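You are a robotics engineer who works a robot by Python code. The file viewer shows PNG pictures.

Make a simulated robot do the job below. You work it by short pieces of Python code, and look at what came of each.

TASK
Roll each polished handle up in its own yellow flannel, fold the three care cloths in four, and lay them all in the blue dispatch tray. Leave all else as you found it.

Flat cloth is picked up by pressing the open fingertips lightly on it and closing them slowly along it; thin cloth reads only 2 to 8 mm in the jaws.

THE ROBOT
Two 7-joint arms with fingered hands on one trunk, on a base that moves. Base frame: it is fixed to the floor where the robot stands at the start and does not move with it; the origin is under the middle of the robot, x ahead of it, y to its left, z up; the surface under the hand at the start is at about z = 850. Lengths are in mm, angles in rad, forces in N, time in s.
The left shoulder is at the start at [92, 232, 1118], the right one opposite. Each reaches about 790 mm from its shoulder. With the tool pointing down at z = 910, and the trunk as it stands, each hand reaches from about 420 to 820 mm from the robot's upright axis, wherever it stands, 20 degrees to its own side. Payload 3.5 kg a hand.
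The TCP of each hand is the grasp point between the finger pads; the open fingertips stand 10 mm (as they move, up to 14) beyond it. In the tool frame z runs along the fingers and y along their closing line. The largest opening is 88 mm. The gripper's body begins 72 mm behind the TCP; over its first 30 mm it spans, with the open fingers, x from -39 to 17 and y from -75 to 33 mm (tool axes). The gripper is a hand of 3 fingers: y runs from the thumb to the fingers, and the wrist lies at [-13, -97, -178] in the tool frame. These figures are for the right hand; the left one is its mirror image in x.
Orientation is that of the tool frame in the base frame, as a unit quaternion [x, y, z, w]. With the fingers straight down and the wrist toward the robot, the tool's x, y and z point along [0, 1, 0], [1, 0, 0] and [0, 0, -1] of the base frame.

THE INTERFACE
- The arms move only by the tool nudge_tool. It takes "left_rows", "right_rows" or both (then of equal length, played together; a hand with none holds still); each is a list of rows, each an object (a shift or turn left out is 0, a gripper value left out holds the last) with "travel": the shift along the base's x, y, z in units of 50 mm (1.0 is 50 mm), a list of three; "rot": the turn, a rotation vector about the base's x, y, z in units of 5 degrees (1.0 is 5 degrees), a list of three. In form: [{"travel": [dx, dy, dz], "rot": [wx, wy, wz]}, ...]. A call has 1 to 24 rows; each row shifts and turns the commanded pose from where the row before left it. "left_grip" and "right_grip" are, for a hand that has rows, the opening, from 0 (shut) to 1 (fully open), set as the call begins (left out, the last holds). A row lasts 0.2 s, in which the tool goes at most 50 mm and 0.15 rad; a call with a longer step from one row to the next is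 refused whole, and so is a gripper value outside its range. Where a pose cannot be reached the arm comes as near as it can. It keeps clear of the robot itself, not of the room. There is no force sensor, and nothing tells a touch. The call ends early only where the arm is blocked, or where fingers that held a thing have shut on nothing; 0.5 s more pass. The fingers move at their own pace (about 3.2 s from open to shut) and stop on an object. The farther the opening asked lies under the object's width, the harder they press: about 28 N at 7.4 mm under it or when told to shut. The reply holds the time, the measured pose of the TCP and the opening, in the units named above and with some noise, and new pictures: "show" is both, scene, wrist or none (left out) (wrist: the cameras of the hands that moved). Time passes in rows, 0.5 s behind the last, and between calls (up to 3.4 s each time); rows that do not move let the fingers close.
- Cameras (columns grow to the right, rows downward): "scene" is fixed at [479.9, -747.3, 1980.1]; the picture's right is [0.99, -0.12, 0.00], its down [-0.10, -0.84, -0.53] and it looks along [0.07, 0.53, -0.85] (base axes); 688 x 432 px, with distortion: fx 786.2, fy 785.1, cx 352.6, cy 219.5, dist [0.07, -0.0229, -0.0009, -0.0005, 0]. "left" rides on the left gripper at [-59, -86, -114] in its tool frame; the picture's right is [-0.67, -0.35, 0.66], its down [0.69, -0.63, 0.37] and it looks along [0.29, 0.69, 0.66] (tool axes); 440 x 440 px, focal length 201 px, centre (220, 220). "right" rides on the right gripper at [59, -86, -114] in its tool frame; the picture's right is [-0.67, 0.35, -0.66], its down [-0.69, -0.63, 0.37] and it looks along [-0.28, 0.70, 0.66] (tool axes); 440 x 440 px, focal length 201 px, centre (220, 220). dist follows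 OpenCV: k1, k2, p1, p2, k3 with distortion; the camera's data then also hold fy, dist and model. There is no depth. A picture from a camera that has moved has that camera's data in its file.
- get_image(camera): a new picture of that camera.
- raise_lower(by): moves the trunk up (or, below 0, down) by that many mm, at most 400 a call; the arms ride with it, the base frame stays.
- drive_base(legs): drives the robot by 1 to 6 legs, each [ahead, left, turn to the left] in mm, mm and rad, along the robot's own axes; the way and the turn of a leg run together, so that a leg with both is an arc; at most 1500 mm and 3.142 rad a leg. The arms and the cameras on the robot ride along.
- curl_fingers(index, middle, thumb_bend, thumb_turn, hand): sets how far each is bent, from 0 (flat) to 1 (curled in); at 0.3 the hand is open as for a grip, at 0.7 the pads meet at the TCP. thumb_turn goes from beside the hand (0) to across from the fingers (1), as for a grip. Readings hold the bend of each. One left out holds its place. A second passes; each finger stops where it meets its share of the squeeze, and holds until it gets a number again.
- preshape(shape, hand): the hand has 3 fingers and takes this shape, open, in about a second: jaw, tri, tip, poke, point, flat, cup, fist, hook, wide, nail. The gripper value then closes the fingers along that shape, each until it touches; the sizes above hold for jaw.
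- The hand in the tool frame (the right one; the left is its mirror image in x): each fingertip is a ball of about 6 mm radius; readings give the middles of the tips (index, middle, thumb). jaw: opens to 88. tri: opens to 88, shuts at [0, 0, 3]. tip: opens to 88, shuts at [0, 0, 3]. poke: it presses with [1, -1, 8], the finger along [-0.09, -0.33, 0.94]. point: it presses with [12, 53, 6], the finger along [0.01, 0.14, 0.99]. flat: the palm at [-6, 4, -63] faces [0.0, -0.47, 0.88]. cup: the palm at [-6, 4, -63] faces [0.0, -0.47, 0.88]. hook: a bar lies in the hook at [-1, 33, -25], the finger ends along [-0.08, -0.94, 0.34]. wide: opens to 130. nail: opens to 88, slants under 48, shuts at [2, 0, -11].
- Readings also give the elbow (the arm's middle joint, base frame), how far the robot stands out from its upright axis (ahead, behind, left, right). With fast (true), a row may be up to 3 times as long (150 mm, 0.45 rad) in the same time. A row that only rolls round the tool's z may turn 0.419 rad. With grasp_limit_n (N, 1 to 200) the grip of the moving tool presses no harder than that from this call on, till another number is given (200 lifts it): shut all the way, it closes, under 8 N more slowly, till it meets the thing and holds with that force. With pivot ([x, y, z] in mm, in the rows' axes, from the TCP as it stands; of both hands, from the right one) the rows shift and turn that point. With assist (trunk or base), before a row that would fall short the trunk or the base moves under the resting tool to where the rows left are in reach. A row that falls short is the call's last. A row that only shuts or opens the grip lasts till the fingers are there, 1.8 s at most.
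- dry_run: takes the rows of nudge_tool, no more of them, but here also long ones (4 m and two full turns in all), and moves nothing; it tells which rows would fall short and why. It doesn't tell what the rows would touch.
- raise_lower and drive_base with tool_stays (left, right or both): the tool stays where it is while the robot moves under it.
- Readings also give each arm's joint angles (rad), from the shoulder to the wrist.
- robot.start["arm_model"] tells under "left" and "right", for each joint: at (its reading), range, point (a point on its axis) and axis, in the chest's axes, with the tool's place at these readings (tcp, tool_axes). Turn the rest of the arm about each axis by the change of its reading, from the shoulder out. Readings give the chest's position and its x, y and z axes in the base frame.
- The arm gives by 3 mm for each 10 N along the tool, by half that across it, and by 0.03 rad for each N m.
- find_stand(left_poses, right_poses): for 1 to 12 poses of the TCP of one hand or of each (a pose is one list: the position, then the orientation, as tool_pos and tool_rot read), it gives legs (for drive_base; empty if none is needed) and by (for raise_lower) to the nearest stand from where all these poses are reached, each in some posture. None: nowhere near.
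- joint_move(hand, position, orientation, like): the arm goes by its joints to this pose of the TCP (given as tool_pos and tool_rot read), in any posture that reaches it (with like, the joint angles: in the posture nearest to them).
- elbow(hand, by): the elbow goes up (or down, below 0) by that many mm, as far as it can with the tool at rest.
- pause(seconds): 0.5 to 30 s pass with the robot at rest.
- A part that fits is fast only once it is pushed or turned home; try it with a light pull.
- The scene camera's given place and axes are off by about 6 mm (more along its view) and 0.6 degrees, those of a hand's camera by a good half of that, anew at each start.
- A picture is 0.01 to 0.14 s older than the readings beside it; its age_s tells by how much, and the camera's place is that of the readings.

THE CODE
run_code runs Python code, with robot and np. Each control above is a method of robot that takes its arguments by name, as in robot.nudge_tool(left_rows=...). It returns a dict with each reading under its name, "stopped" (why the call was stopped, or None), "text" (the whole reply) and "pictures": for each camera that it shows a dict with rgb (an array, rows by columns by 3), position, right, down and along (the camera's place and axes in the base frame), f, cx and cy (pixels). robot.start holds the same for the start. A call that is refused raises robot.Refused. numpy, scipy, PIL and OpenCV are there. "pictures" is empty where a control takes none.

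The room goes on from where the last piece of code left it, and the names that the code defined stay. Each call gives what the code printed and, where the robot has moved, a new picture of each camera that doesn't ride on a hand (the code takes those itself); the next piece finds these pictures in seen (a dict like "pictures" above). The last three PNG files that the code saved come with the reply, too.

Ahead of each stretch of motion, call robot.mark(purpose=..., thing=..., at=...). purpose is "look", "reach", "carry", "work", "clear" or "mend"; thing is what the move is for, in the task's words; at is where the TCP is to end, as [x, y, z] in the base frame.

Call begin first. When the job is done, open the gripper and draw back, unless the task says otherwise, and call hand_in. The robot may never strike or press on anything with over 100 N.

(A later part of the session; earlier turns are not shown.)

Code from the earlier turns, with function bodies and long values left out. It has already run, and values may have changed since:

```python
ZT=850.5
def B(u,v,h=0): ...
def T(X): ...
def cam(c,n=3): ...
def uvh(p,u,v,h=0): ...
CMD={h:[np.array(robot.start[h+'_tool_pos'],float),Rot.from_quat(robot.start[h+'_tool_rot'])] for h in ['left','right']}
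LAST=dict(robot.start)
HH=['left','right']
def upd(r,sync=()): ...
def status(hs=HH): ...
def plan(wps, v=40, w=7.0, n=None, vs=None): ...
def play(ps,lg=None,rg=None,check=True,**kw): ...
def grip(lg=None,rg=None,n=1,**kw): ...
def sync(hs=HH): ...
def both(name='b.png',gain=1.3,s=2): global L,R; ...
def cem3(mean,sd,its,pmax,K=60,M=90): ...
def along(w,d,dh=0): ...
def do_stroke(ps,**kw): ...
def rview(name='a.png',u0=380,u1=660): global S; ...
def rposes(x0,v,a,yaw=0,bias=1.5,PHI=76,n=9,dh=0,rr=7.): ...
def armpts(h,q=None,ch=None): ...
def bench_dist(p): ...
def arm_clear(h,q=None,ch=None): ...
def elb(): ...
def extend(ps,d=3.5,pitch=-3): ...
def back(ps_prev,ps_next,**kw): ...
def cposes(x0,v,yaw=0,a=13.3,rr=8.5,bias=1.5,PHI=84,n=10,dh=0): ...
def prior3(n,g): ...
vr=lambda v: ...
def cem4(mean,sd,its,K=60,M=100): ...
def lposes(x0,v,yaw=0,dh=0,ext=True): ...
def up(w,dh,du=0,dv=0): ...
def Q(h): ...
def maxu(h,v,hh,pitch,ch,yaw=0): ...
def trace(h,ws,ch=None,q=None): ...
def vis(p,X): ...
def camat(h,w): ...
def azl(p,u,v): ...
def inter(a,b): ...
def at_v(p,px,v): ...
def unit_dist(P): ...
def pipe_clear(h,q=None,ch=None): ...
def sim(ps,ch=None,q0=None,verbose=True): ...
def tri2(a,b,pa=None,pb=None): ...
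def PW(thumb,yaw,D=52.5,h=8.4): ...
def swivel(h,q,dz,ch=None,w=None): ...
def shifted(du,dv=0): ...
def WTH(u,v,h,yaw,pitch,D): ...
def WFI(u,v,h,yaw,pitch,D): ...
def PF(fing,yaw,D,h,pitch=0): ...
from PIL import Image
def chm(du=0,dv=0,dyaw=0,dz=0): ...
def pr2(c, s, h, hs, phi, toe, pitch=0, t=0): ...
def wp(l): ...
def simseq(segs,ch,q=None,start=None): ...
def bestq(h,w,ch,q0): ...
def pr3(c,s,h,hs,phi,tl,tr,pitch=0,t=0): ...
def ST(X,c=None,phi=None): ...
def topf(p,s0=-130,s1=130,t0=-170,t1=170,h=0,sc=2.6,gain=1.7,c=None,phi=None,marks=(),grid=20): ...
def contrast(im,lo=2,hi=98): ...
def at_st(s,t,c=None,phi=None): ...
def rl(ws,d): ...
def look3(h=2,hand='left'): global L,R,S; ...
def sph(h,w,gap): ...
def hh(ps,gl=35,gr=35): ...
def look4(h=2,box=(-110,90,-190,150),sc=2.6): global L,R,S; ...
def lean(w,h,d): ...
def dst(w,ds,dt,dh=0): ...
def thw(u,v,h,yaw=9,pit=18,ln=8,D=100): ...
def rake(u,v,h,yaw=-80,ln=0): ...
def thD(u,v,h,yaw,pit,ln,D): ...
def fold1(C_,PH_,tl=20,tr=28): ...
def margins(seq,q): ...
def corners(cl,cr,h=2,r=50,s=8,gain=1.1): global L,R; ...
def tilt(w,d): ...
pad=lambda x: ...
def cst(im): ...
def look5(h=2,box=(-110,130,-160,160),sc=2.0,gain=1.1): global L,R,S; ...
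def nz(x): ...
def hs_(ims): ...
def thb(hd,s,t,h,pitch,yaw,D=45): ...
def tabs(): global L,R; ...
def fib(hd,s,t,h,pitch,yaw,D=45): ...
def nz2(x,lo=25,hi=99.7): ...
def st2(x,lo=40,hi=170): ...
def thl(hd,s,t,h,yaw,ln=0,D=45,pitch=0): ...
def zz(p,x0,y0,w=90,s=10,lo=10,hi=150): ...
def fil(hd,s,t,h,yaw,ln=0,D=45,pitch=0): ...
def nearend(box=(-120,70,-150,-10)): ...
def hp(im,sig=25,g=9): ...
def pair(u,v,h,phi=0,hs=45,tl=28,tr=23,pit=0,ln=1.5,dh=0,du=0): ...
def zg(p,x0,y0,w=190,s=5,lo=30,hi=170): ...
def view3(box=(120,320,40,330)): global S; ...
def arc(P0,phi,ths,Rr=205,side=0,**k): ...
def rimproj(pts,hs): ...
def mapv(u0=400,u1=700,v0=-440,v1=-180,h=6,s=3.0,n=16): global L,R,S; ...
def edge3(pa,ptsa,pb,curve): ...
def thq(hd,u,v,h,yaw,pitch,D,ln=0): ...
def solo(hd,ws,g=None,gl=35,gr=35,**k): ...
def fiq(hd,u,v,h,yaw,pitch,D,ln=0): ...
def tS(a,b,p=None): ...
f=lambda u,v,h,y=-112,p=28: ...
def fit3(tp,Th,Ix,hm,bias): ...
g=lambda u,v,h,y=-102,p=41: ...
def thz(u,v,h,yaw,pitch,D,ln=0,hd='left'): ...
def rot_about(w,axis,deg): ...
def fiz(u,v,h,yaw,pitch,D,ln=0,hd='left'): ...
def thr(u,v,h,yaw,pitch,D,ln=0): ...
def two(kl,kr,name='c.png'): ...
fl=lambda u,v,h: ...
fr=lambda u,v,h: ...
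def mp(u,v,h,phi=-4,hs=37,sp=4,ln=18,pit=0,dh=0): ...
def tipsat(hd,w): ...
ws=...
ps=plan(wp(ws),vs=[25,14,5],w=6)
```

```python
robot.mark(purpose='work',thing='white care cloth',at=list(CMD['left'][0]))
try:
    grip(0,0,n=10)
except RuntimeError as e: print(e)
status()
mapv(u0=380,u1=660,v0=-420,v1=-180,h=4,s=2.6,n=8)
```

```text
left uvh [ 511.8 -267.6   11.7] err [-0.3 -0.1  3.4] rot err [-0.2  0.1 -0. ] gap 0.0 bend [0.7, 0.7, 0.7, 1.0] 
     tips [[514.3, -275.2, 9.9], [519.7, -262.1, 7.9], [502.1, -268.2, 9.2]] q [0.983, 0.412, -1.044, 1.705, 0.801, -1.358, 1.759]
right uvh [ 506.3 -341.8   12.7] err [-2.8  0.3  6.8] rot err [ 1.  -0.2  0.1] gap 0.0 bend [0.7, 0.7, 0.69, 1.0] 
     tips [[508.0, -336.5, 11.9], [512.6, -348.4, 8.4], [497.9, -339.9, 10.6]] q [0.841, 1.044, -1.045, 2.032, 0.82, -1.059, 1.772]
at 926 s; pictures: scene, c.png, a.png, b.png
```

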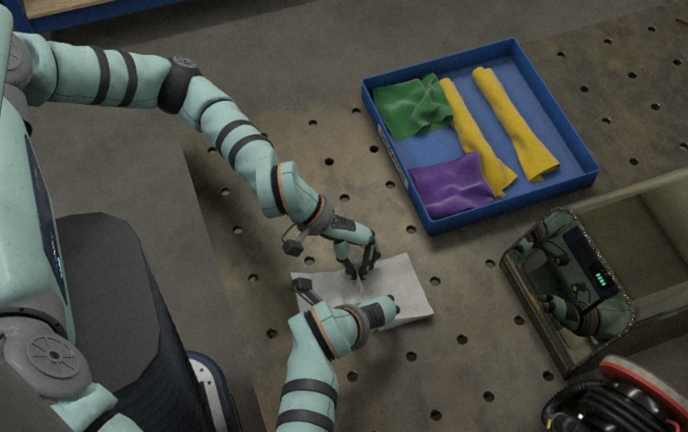

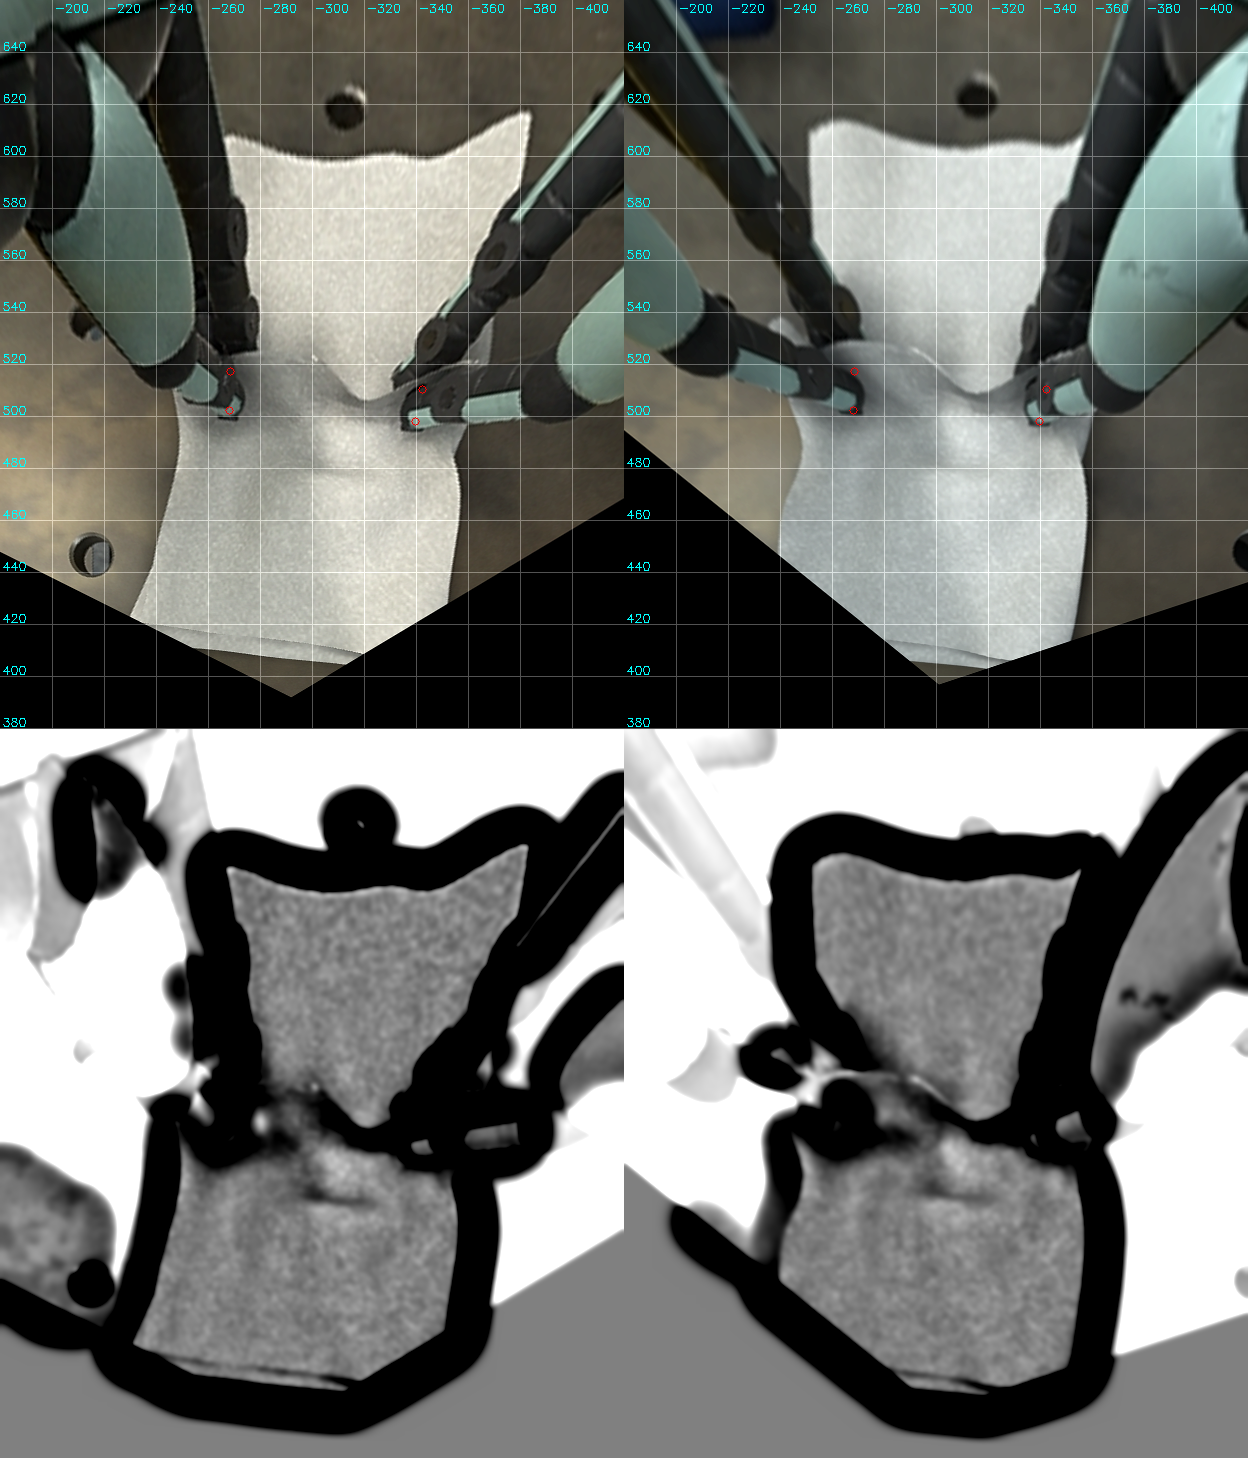

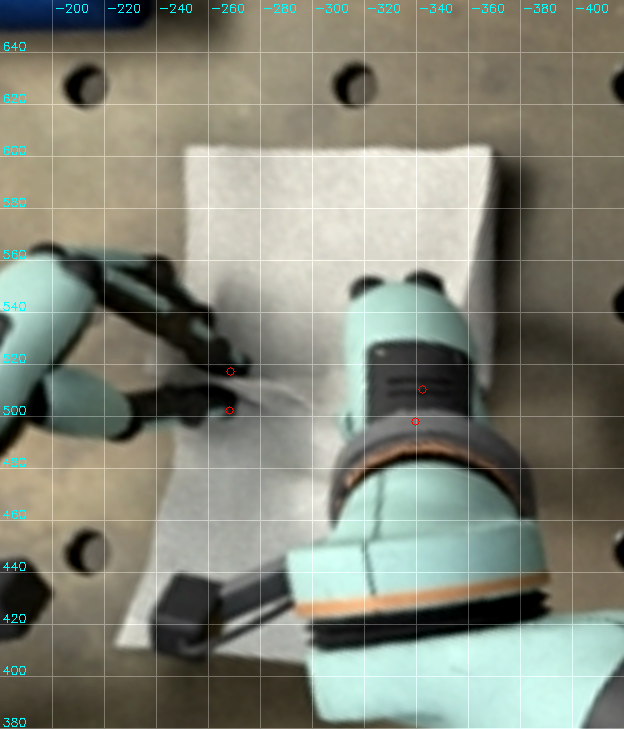

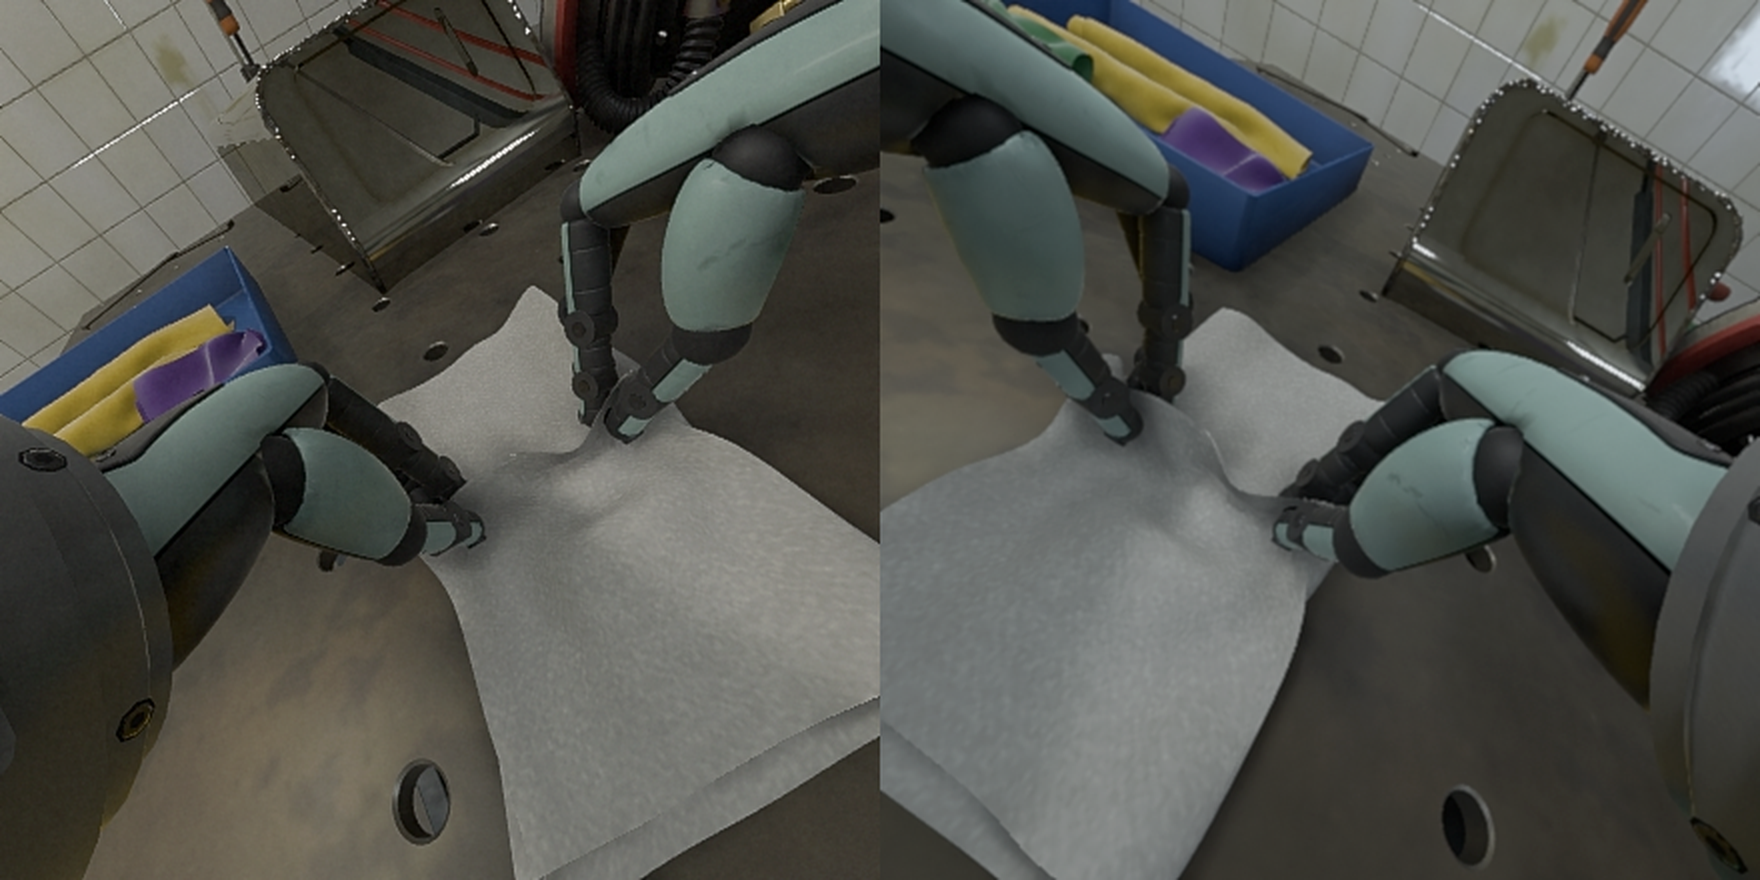

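```python
ws=[mp(509.5,-305,30,hs=38,sp=3.5,ln=21,pit=2),mp(509.5,-305,78,hs=39,sp=3.5,ln=20.5,pit=2)]
ps=plan(wp(ws),vs=[8,13],w=6);print(hh(ps,0,0));sim(ps)
robot.mark(purpose='work',thing='white care cloth',at=list(ws[-1][0][0]))
try: play(ps)
except RuntimeError as e: print(e)
status()
both('b.png',gain=1.3);S=cam('scene',8)
Image.fromarray(S['rgb'][170:400,230:520]).resize((1160,920),Image.LANCZOS).save('a.png')
```

```text
(np.float64(13.9), 0, 0, 0)
left 8 err 0 margin 0.73 bench 146 pipe 609 dq 0.04 q [ 1.07  0.43 -0.96  1.78  0.98 -1.55  1.8 ] elbow [337.  89. 176.]
right 8 err 0 margin 0.41 bench 168 pipe 135 dq 0.04 q [ 0.95  1.11 -0.99  2.1   1.04 -1.19  1.77] elbow [ 263. -665.  250.]
left uvh [ 512.9 -266.9   78.4] err [ 0.7 -0.8  0.4] rot err [-0.1  0.2  0.1] gap 0.0 bend [0.69, 0.71, 0.7, 1.0] 
     tips [[516.2, -273.3, 76.2], [520.1, -260.3, 74.3], [504.4, -267.2, 75.0]] q [1.087, 0.445, -0.976, 1.808, 0.99, -1.55, 1.831]
right uvh [ 507.  -343.9   78.3] err [-2.  -0.4  2.7] rot err [ 0.7  0.  -0.1] gap 0.0 bend [0.71, 0.71, 0.69, 1.0] 
     tips [[508.8, -338.6, 77.4], [512.4, -351.2, 74.7], [500.5, -344.1, 75.4]] q [0.962, 1.129, -0.995, 2.138, 1.033, -1.19, 1.803]
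at 928 s; pictures: scene, b.png, a.png
```

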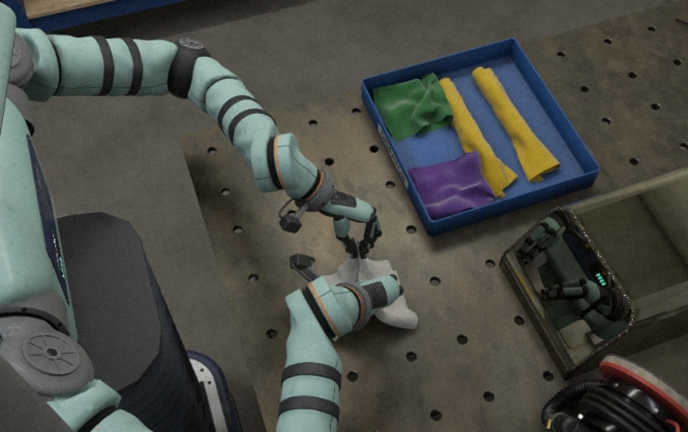

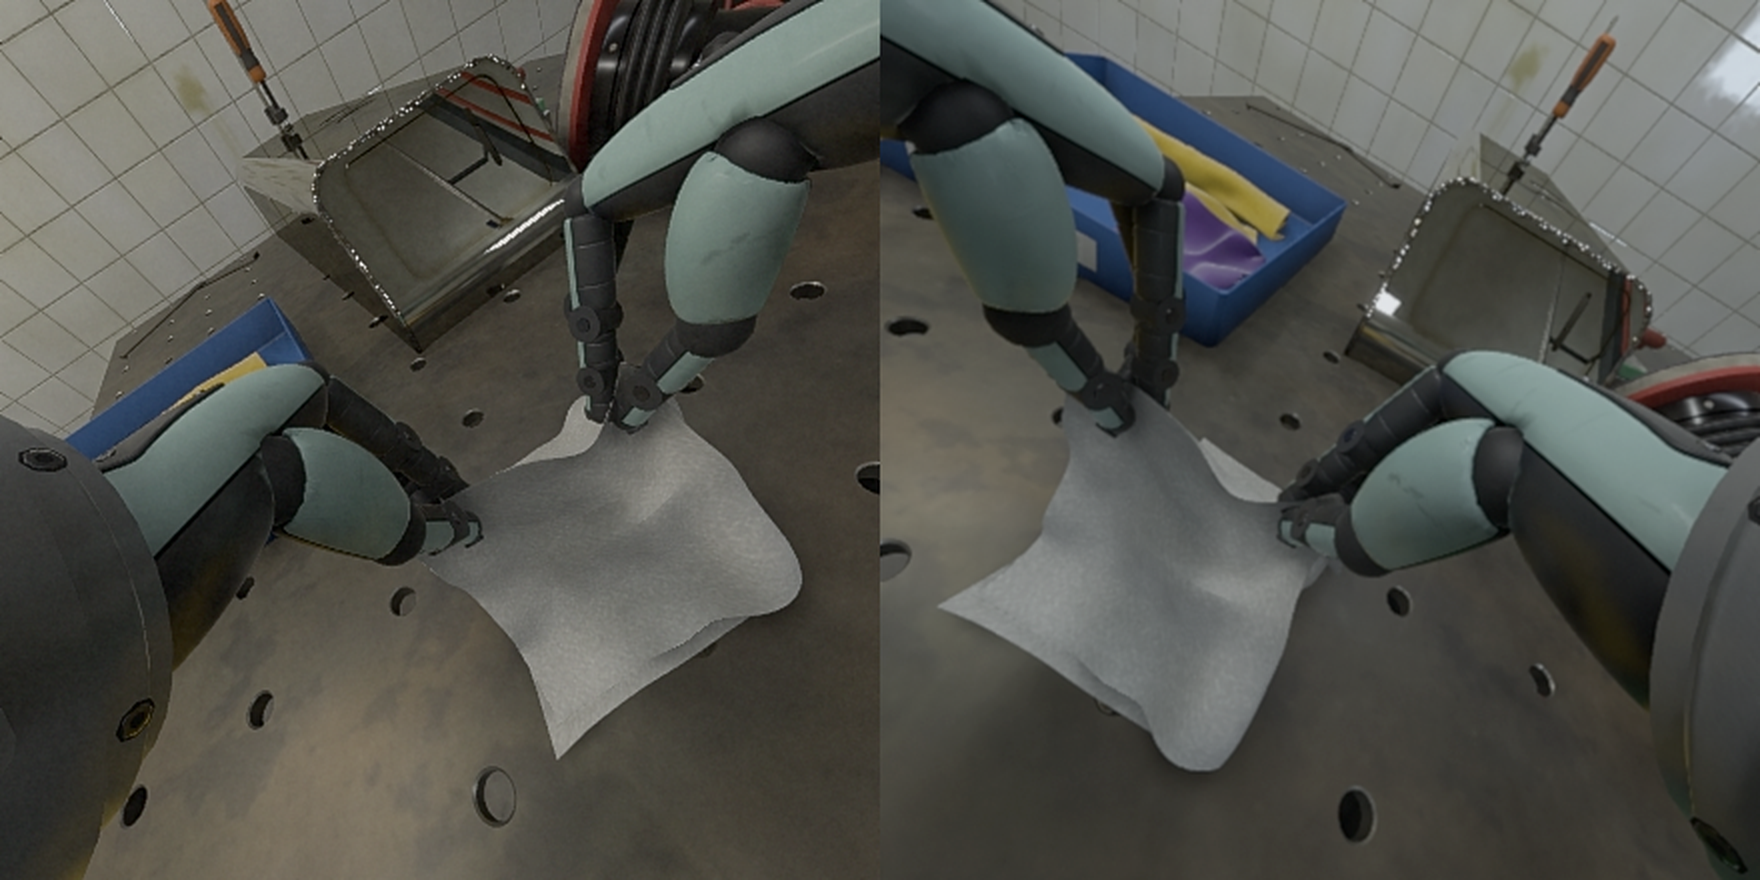

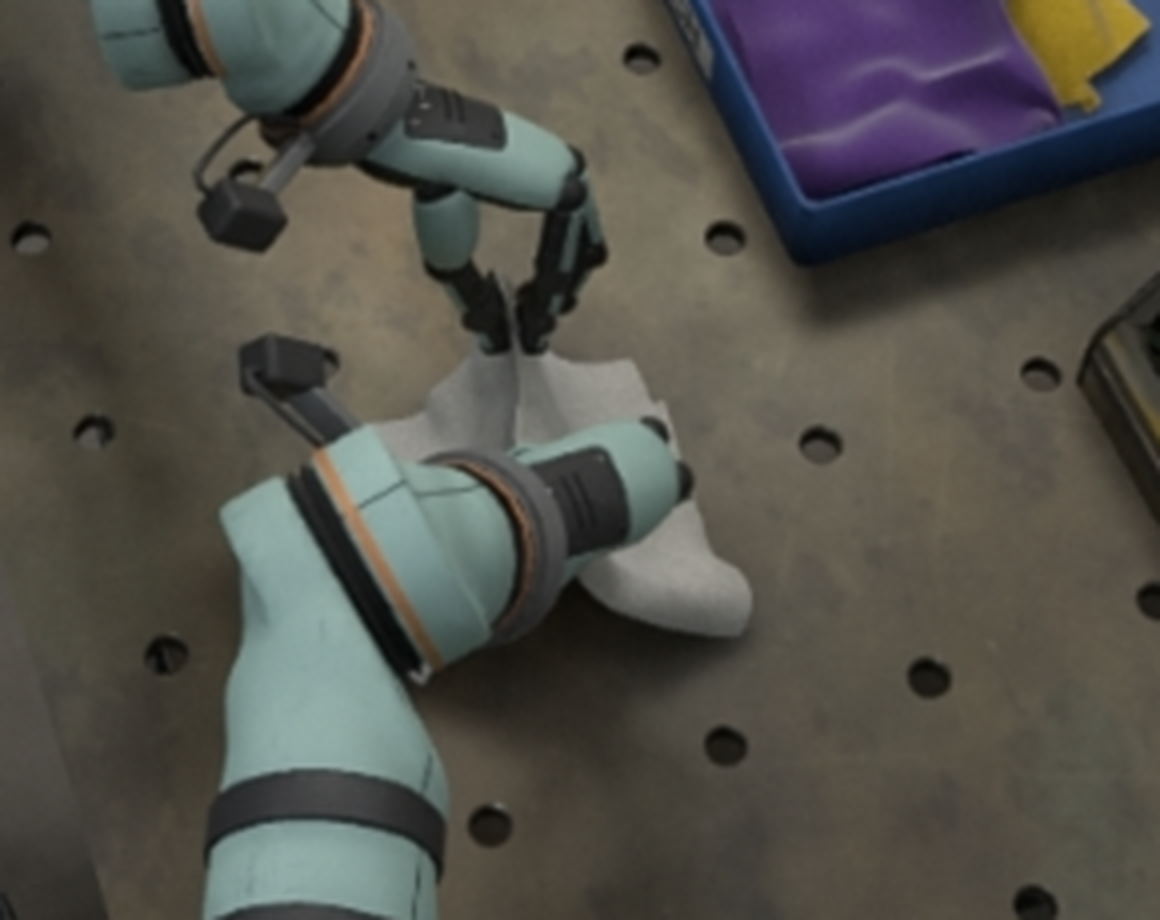

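```python
L=cam('left',12);R=cam('right',12)
```

```text
at 928 s; pictures: none, as the robot has not moved
```

```python
print('near-left corner',tri2((278.5,379),(29,303)))
print('near-right loop',tri2((399,295),(165,384)))
print('upper edge mid',tri2((360,310),(112,340)))
print('far right (L,S)',tS((291,198),(230+745/4,170+585/4)))
print('far-left lower corner (R,S)',tS((161,219),(230+665/4,170+402/4),R))
Image.fromarray(hs_([zg(L,200,170,220,4),zg(R,20,180,220,4)])).save('a.png')
```

```text
near-left corner (array([ 444.6, -241.7,    0.4]), 0.4)
near-right loop (array([ 440.7, -364.7,  -15.7]), 0.8)
upper edge mid (array([ 441.4, -314.1,   45.8]), 0.7)
far right (L,S) (array([ 572.7, -369.3,   13.2]), array([0.9, 0.9]))
far-left lower corner (R,S) (array([ 577. , -275.5,   -1.5]), array([0.3, 0.3]))
at 928 s; pictures: a.png
```

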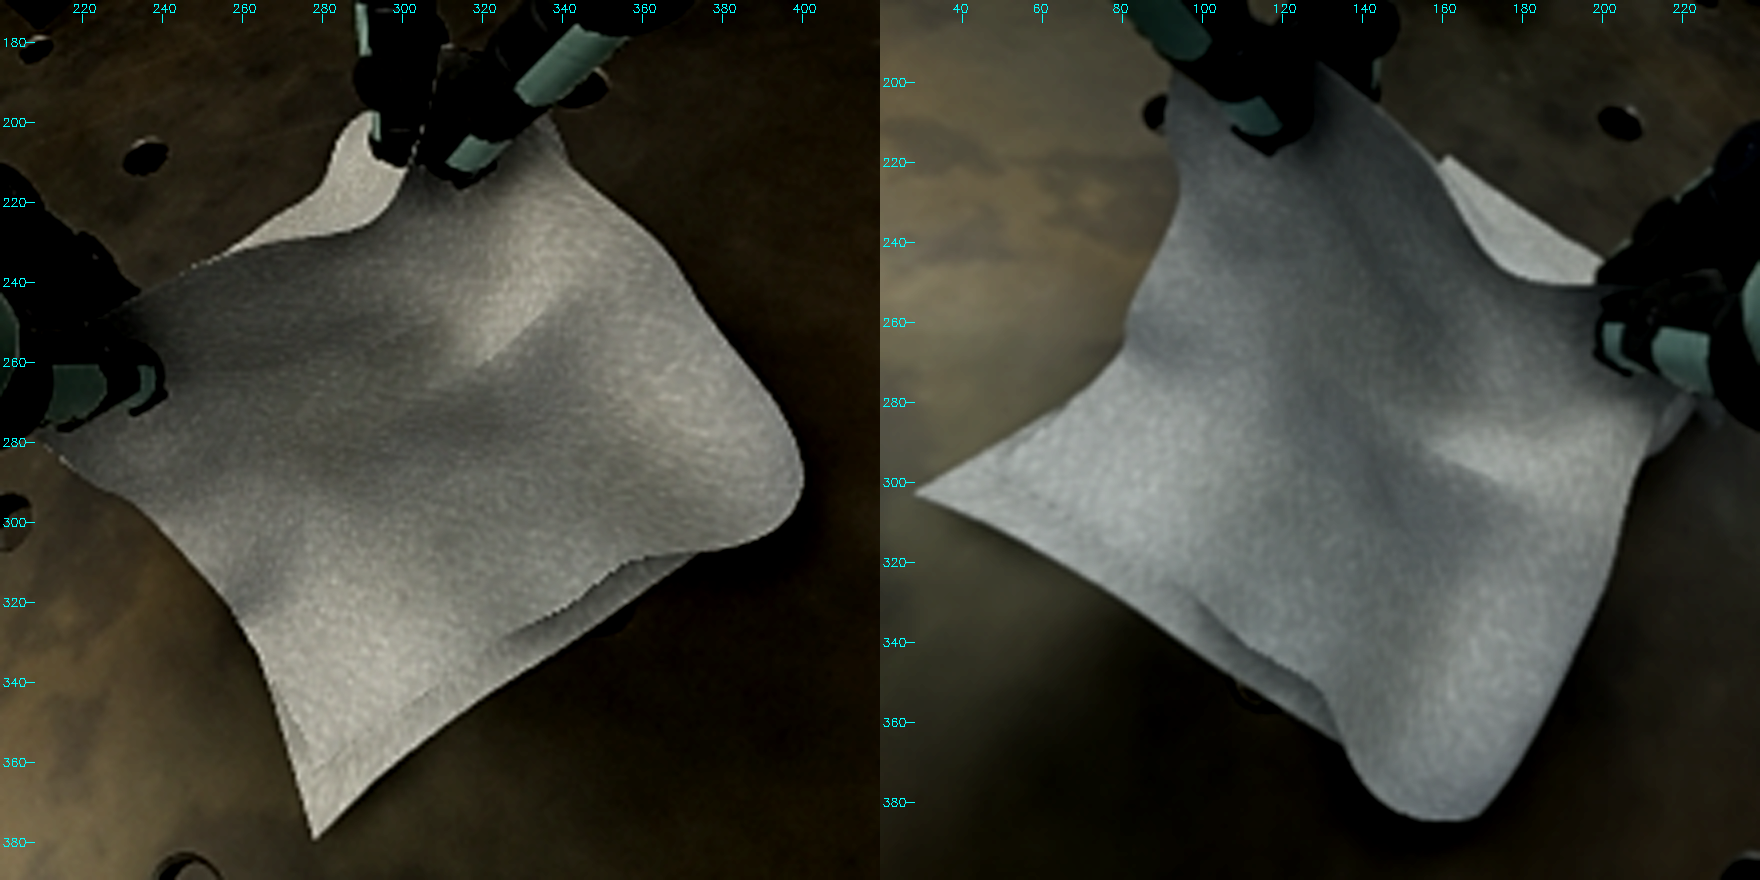

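```python
ws=[mp(510,-302,110,hs=39,sp=3.5,ln=20.5,pit=2),mp(535,-210,118,phi=-2,hs=39,sp=3.5,ln=20.5,pit=2),mp(572,-97,118,phi=0,hs=39,sp=3.5,ln=20.5,pit=2)]
ps=plan(wp(ws),vs=[12,22,22],w=6);print(hh(ps,0,0));sim(ps)
# later path with lowered trunk
ws2=[mp(640,-97,108,phi=0,hs=39,sp=3.5,ln=20.5,pit=4),mp(690,-97,78,phi=0,hs=39,sp=3.5,ln=20.5,pit=8),mp(722,-97,32,phi=0,hs=39,sp=3.5,ln=20.5,pit=14),mp(748,-97,20,phi=0,hs=39,sp=3.5,ln=20.5,pit=20)]
ps2=plan(wp(ws+ws2),v=20);
for dz in (0,-60,-100):
    print(dz);sim(ps2,ch=chm(dz=dz))
```

```text
(np.float64(14.4), 4, 0, 0)
left 14 err 0 margin 0.59 bench 184 pipe 609 dq 0.07 q [ 0.94  0.94 -0.7   1.86  1.28 -1.32  1.41] elbow [287. 233. 222.]
right 14 err 0 margin 0.37 bench 243 pipe 133 dq 0.08 q [ 1.33  0.48 -1.08  1.58  1.11 -1.39  1.82] elbow [ 371. -482.  249.]
0
left 24 err 0 margin 0.58 bench 141 pipe 610 dq 0.13 q [ 1.06  0.51 -0.76  0.87  1.01 -0.5   0.6 ] elbow [338. 115. 186.]
right 24 err 15 margin 0.08 bench 136 pipe 133 dq 0.42 q [ 1.45 -0.08 -1.59  0.11  1.32 -0.21  0.94] elbow [ 341. -315.  230.]
-60
left 24 err 0 margin 0.46 bench 117 pipe 610 dq 0.24 q [ 0.99  0.6  -0.63  1.2   0.92 -0.77  0.82] elbow [348. 147. 123.]
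right 24 err 0 margin 0.25 bench 138 pipe 122 dq 0.23 q [ 1.38  0.22 -1.13  0.8   0.68 -0.68  1.42] elbow [ 394. -403.  181.]
-100
left 24 err 0 margin 0.41 bench 95 pipe 610 dq 0.37 q [ 0.98  0.64 -0.56  1.36  0.94 -0.94  0.92] elbow [360. 160.  87.]
right 24 err 0 margin 0.19 bench 138 pipe 118 dq 0.38 q [ 1.4   0.32 -1.12  1.02  0.73 -0.85  1.51] elbow [ 416. -429.  156.]
at 928 s; pictures: none, as the robot has not moved
```

```python
robot.mark(purpose='carry',thing='white care cloth',at=list(ws[-1][0][0]))
try: play(ps)
except RuntimeError as e: print(e)
status()
both('b.png',gain=1.3);S=cam('scene',8)
Image.fromarray(S['rgb'][70:300,230:520]).resize((1160,920),Image.LANCZOS).save('a.png')
```

```text
left uvh [572.5 -56.3 118.1] err [0.5 1.7 0.1] rot err [-0.1  0.1 -0.1] gap 0.0 bend [0.69, 0.71, 0.7, 1.0] 
     tips [[576.2, -62.6, 115.9], [579.2, -49.3, 114.0], [564.1, -57.2, 114.7]] q [0.93, 0.942, -0.695, 1.871, 1.285, -1.326, 1.41]
right uvh [ 571.9 -133.8  118.7] err [-2.3  1.8  3.1] rot err [ 0.4  0.4 -0.1] gap 0.0 bend [0.71, 0.71, 0.69, 1.0] 
     tips [[573.3, -128.4, 117.8], [577.7, -140.7, 115.1], [565.4, -134.5, 115.8]] q [1.346, 0.492, -1.096, 1.606, 1.124, -1.396, 1.859]
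at 931 s; pictures: scene, b.png, a.png
```

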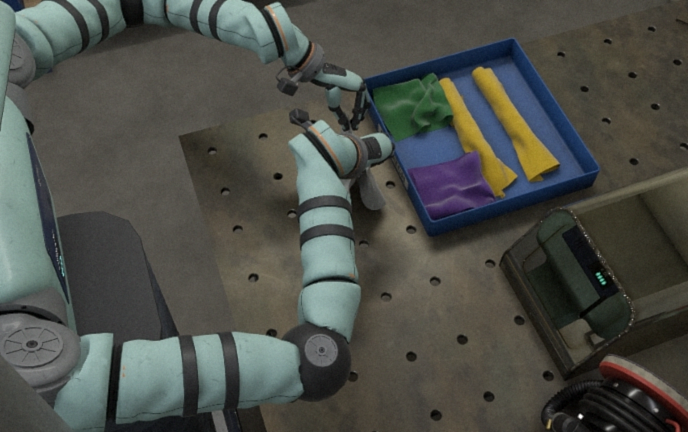

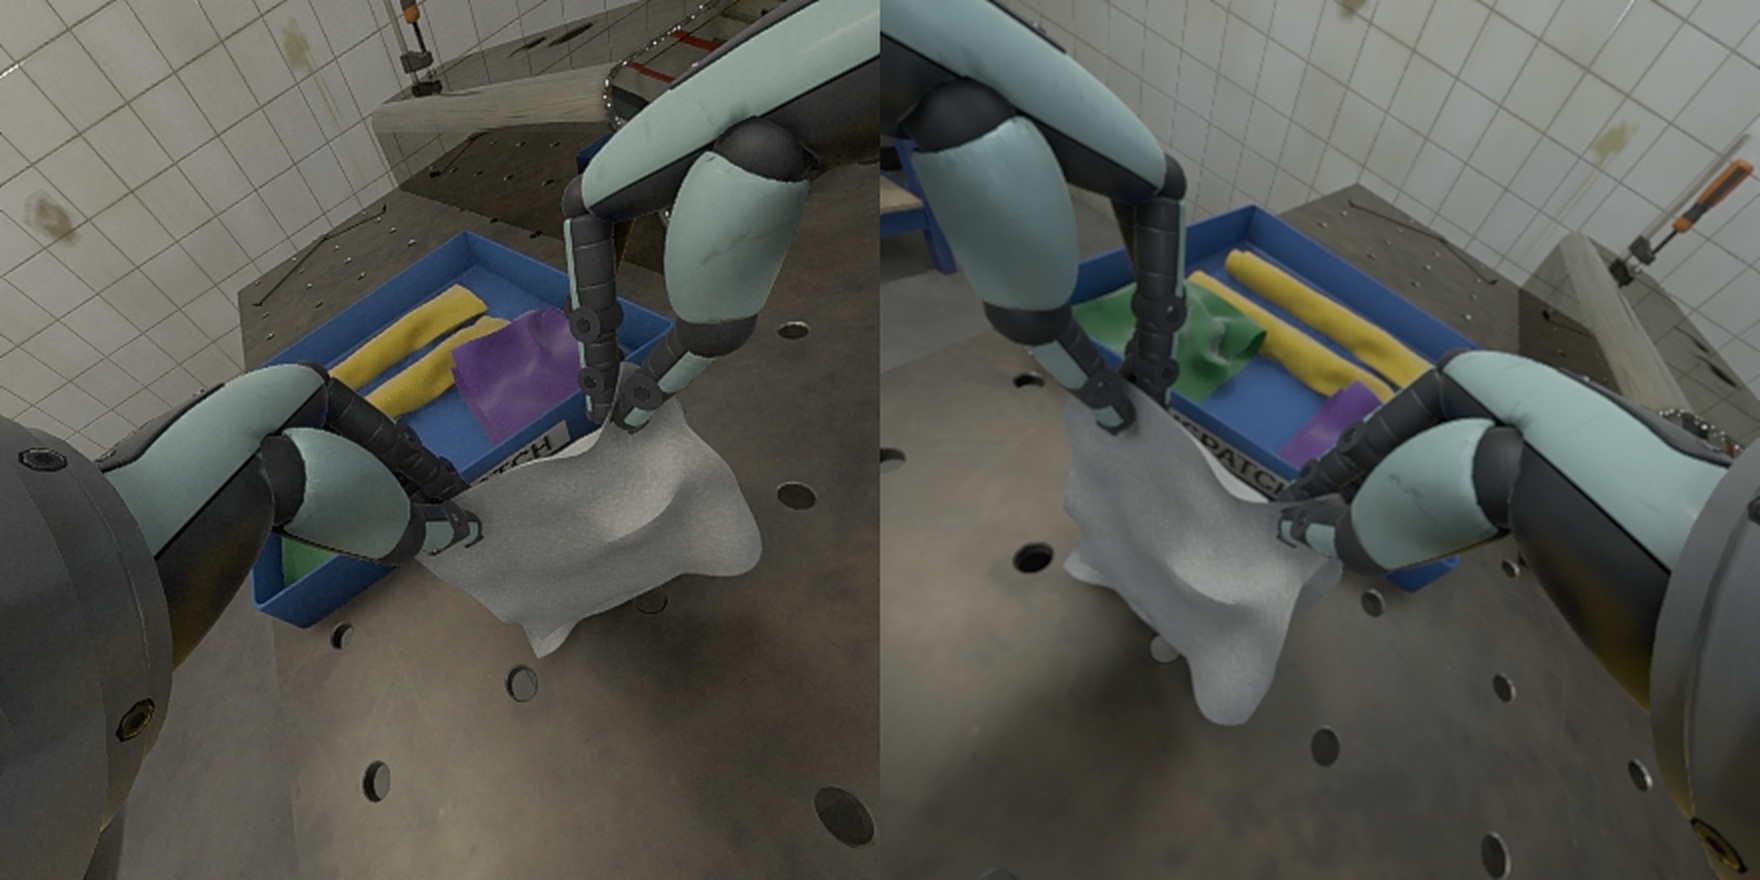

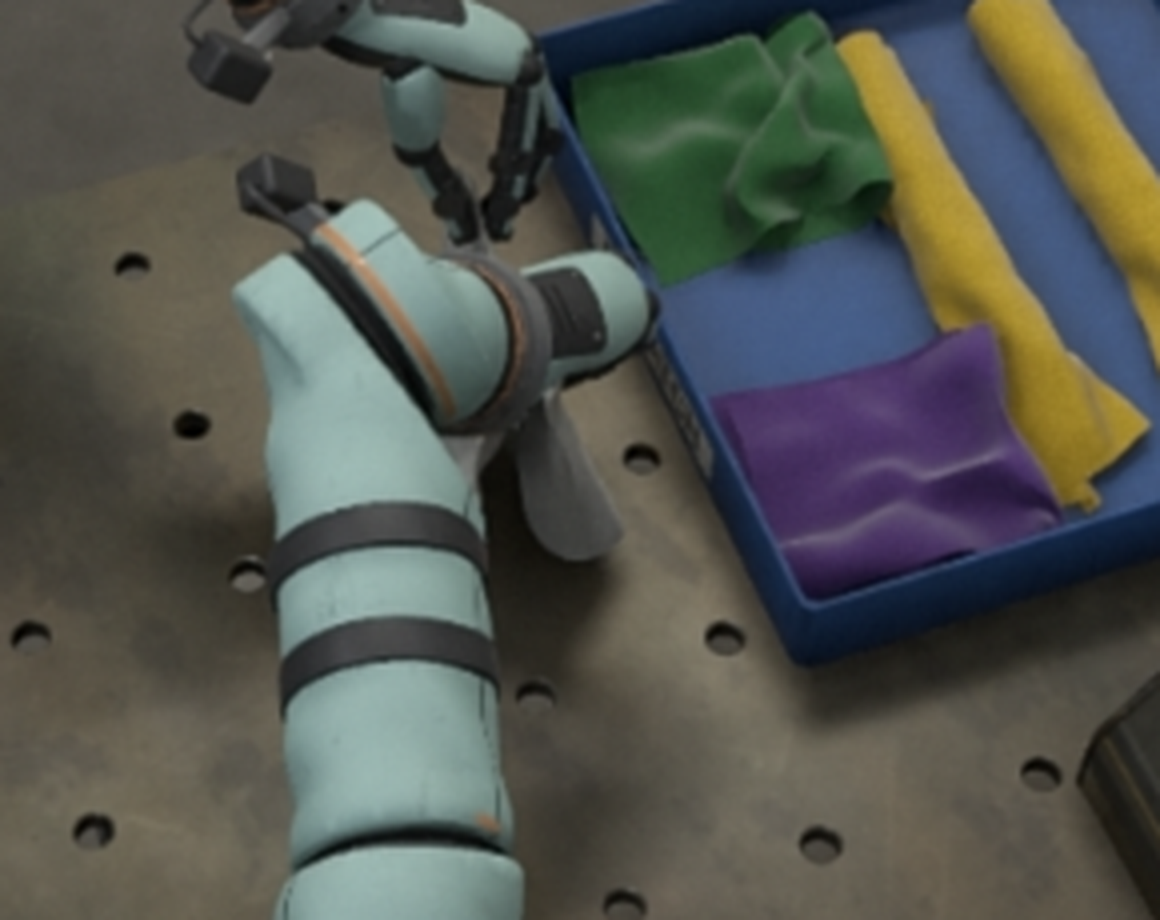

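```python
L=cam('left',12);R=cam('right',12)
Image.fromarray(hs_([zg(L,190,170,220,4),zg(R,50,170,220,4)])).save('a.png')
print(tri2((270.5,328),(92,284)))
print(tri2((378,278),(175,361)))
for h in (15,25,35): print(h,uvh(S,230+575/4,70+558/4,h),uvh(S,230+620/4,70+535/4,h))
```

```text
(array([544.5, -49. ,   5.9]), 0.8)
(array([ 524.4, -158.4,   25.6]), 0.4)
15 [ 579.23 -161.98   15.  ] [ 601.26 -157.37   15.  ]
25 [ 576.75 -167.99   25.  ] [ 598.58 -163.42   25.  ]
35 [ 574.27 -174.     35.  ] [ 595.9  -169.47   35.  ]
at 931 s; pictures: a.png
```

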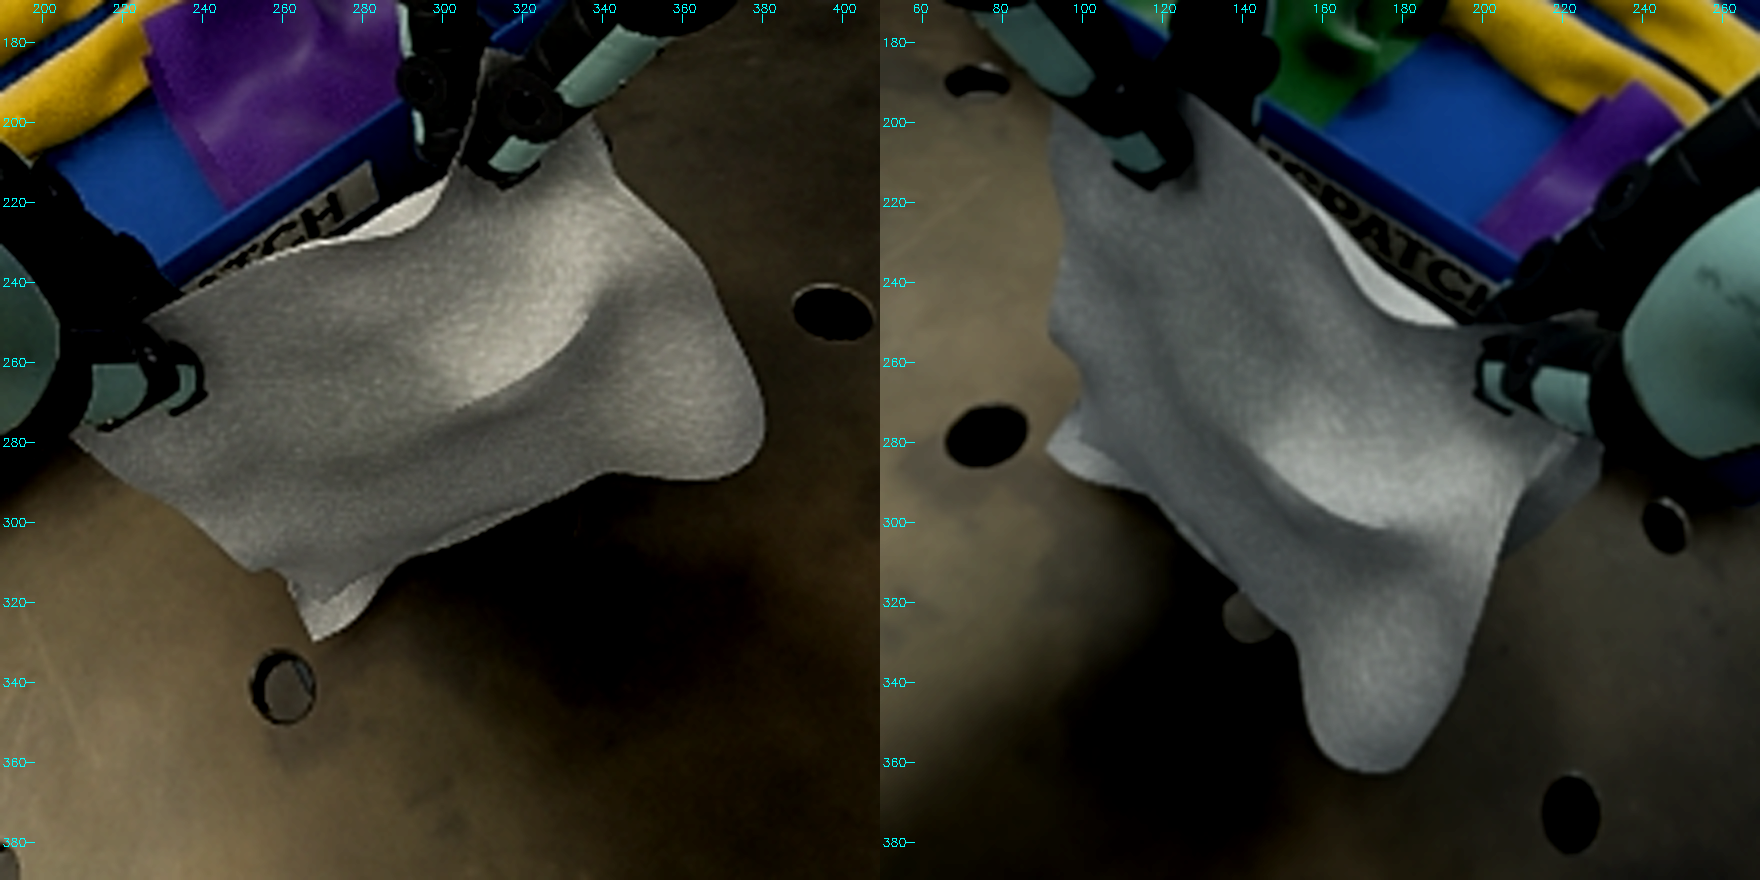

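```python
def lay(v=-97,pe=0,ue=760,he=27):
    k=dict(phi=0,hs=39,sp=3.5,ln=20.5)
    return [mp(625,v,100,pit=2,**k),mp(675,v,82,pit=0,**k),mp(715,v,50,pit=pe/2,**k),mp(745,v,he+6,pit=pe,dh=-3,**k),mp(ue,v,he,pit=pe,dh=-4,**k)]
for du,dv,dz,pe in [(0,0,-100,0),(0,0,-110,-5),(60,0,-60,-10),(60,60,-60,-15),(80,60,0,-15),(80,80,-40,-20),(100,80,0,-20)]:
    print(du,dv,dz,pe);p_=plan(wp(lay(pe=pe)),v=15);sim(p_,ch=chm(du=du,dv=dv,dz=dz))
print(LAST['text'][-900:])
```

```text
0 0 -100 0
left 16 err 0 margin 0.50 bench 151 pipe 820 dq 0.26 q [ 1.25  0.6  -0.69  0.97  1.42 -1.2   0.84] elbow [402. 125. 151.]
right 16 err 0 margin 0.24 bench 185 pipe 318 dq 0.24 q [ 1.62  0.05 -0.89  0.28  1.39 -0.96  0.83] elbow [ 408. -332.  208.]
0 0 -110 -5
left 16 err 0 margin 0.49 bench 153 pipe 820 dq 0.29 q [ 1.31  0.58 -0.69  0.89  1.51 -1.31  0.85] elbow [413. 115. 156.]
right 16 err 13 margin 0.04 bench 183 pipe 318 dq 0.36 q [ 1.7  -0.02 -0.87  0.07  1.52 -1.03  0.72] elbow [ 403. -307.  217.]
60 0 -60 -10
left 16 err 0 margin 0.31 bench 176 pipe 820 dq 0.33 q [ 1.19  0.64 -0.74  1.07  1.53 -1.33  0.97] elbow [437. 140. 177.]
right 16 err 0 margin 0.54 bench 200 pipe 316 dq 0.31 q [ 1.5   0.15 -0.95  0.58  1.45 -1.16  1.08] elbow [ 458. -371.  216.]
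60 60 -60 -15
left 16 err 0 margin 0.34 bench 185 pipe 820 dq 0.45 q [ 1.3   0.48 -0.78  0.9   1.55 -1.39  1.03] elbow [455. 147. 189.]
right 16 err 0 margin 0.46 bench 202 pipe 316 dq 0.44 q [ 1.45  0.29 -0.94  0.67  1.59 -1.27  1.04] elbow [ 464. -355.  214.]
80 60 0 -15
left 16 err 0 margin 0.38 bench 206 pipe 820 dq 0.37 q [ 1.25  0.4  -0.8   0.74  1.5  -1.24  0.88] elbow [447. 128. 228.]
right 16 err 0 margin 0.35 bench 207 pipe 312 dq 0.40 q [ 1.44  0.15 -0.95  0.38  1.59 -1.1   0.81] elbow [ 452. -318.  259.]
80 80 -40 -20
left 16 err 0 margin 0.32 bench 197 pipe 820 dq 0.52 q [ 1.32  0.41 -0.8   0.8   1.6  -1.42  1.04] elbow [469. 145. 207.]
right 16 err 0 margin 0.39 bench 211 pipe 315 dq 0.52 q [ 1.42  0.31 -0.96  0.66  1.68 -1.32  1.02] elbow [ 475. -345.  227.]
100 80 0 -20
left 16 err 0 margin 0.32 bench 209 pipe 820 dq 0.48 q [ 1.27  0.38 -0.82  0.76  1.55 -1.33  0.97] elbow [468. 141. 229.]
right 16 err 0 margin 0.39 bench 211 pipe 313 dq 0.51 q [ 1.38  0.28 -0.99  0.6   1.66 -1.23  0.96] elbow [ 474. -338.  250.]
_fingertips: [[-4.8, 4.0, 4.3], [8.5, 6.1, 1.4], [-0.2, -8.5, 3.4]]
left_joint angles: [0.93, 0.942, -0.695, 1.871, 1.285, -1.326, 1.41]
left_elbow: [226.0, 291.0, 1074.0]
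right_tool_pos: [587.3, -3.8, 969.2]
right_tool_rot: [0.588, 0.788, 0.12, -0.136]
right_finger_gap: 0.0
right_shape: jaw
right_bend: [0.71, 0.71, 0.69, 1.0]
right_fingertips: [[4.6, 1.7, 2.8], [-8.1, 5.3, 0.9], [-1.2, -6.6, 2.4]]
right_joint angles: [1.346, 0.492, -1.096, 1.606, 1.124, -1.396, 1.859]
right_elbow: [470.0, -390.0, 1107.0]
left joints allow a turn about the tool's z of: [2.443, -1.222]
right joints allow a turn about the tool's z of: [1.047, -2.094]
trunk travel left (down, up): [-249.0, 206.0]
robot x, y, heading: [59.1, -195.5, 0.225]
stands out: [600.0, 260.0, 510.0, 340.0]
chest position: [70.3, -189.3, 1173.0]
chest axes: [[0.9688, 0.2189, -0.116], [-0.2205, 0.9754, -0.0011], [0.113, 0.0267, 0.9932]]
at 931 s; pictures: none, as the robot has not moved
```

```python
robot.mark(purpose='carry',thing='white care cloth',at=list(B(760,-58,26)))
r=upd(robot.raise_lower(by=-65,tool_stays='both'),HH);print(r['stopped'])
r=upd(robot.drive_base(legs=[[52,0,0]]),HH);print(r['stopped'])
sync();status();print(T(np.array([*LAST['robot x, y, heading'][:2],ZT])),T(np.array(LAST['chest position'])))
both('b.png',gain=1.3);S=cam('scene',8)
Image.fromarray(S['rgb'][50:280,260:550]).resize((1160,920),Image.LANCZOS).save('a.png')
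```

```text
None
None
left uvh [625.9 -56.4 118.2] err [0. 0. 0.] rot err [0. 0. 0.] gap 0.0 bend [0.69, 0.71, 0.7, 1.0] 
     tips [[629.6, -62.6, 116.0], [632.5, -49.3, 114.1], [617.4, -57.2, 114.8]] q [1.11, 1.068, -0.637, 2.0, 1.477, -1.477, 1.546]
right uvh [ 624.6 -134.1  119.1] err [0. 0. 0.] rot err [0. 0. 0.] gap 0.0 bend [0.71, 0.71, 0.69, 1.0] 
     tips [[626.0, -128.7, 118.2], [629.6, -139.3, 113.9], [618.1, -134.8, 116.2]] q [1.529, 0.571, -1.028, 1.74, 1.307, -1.585, 1.977]
[  71.34 -199.67    0.  ] [ 104.25 -200.58  254.5 ]
at 936 s; pictures: scene, b.png, a.png
```

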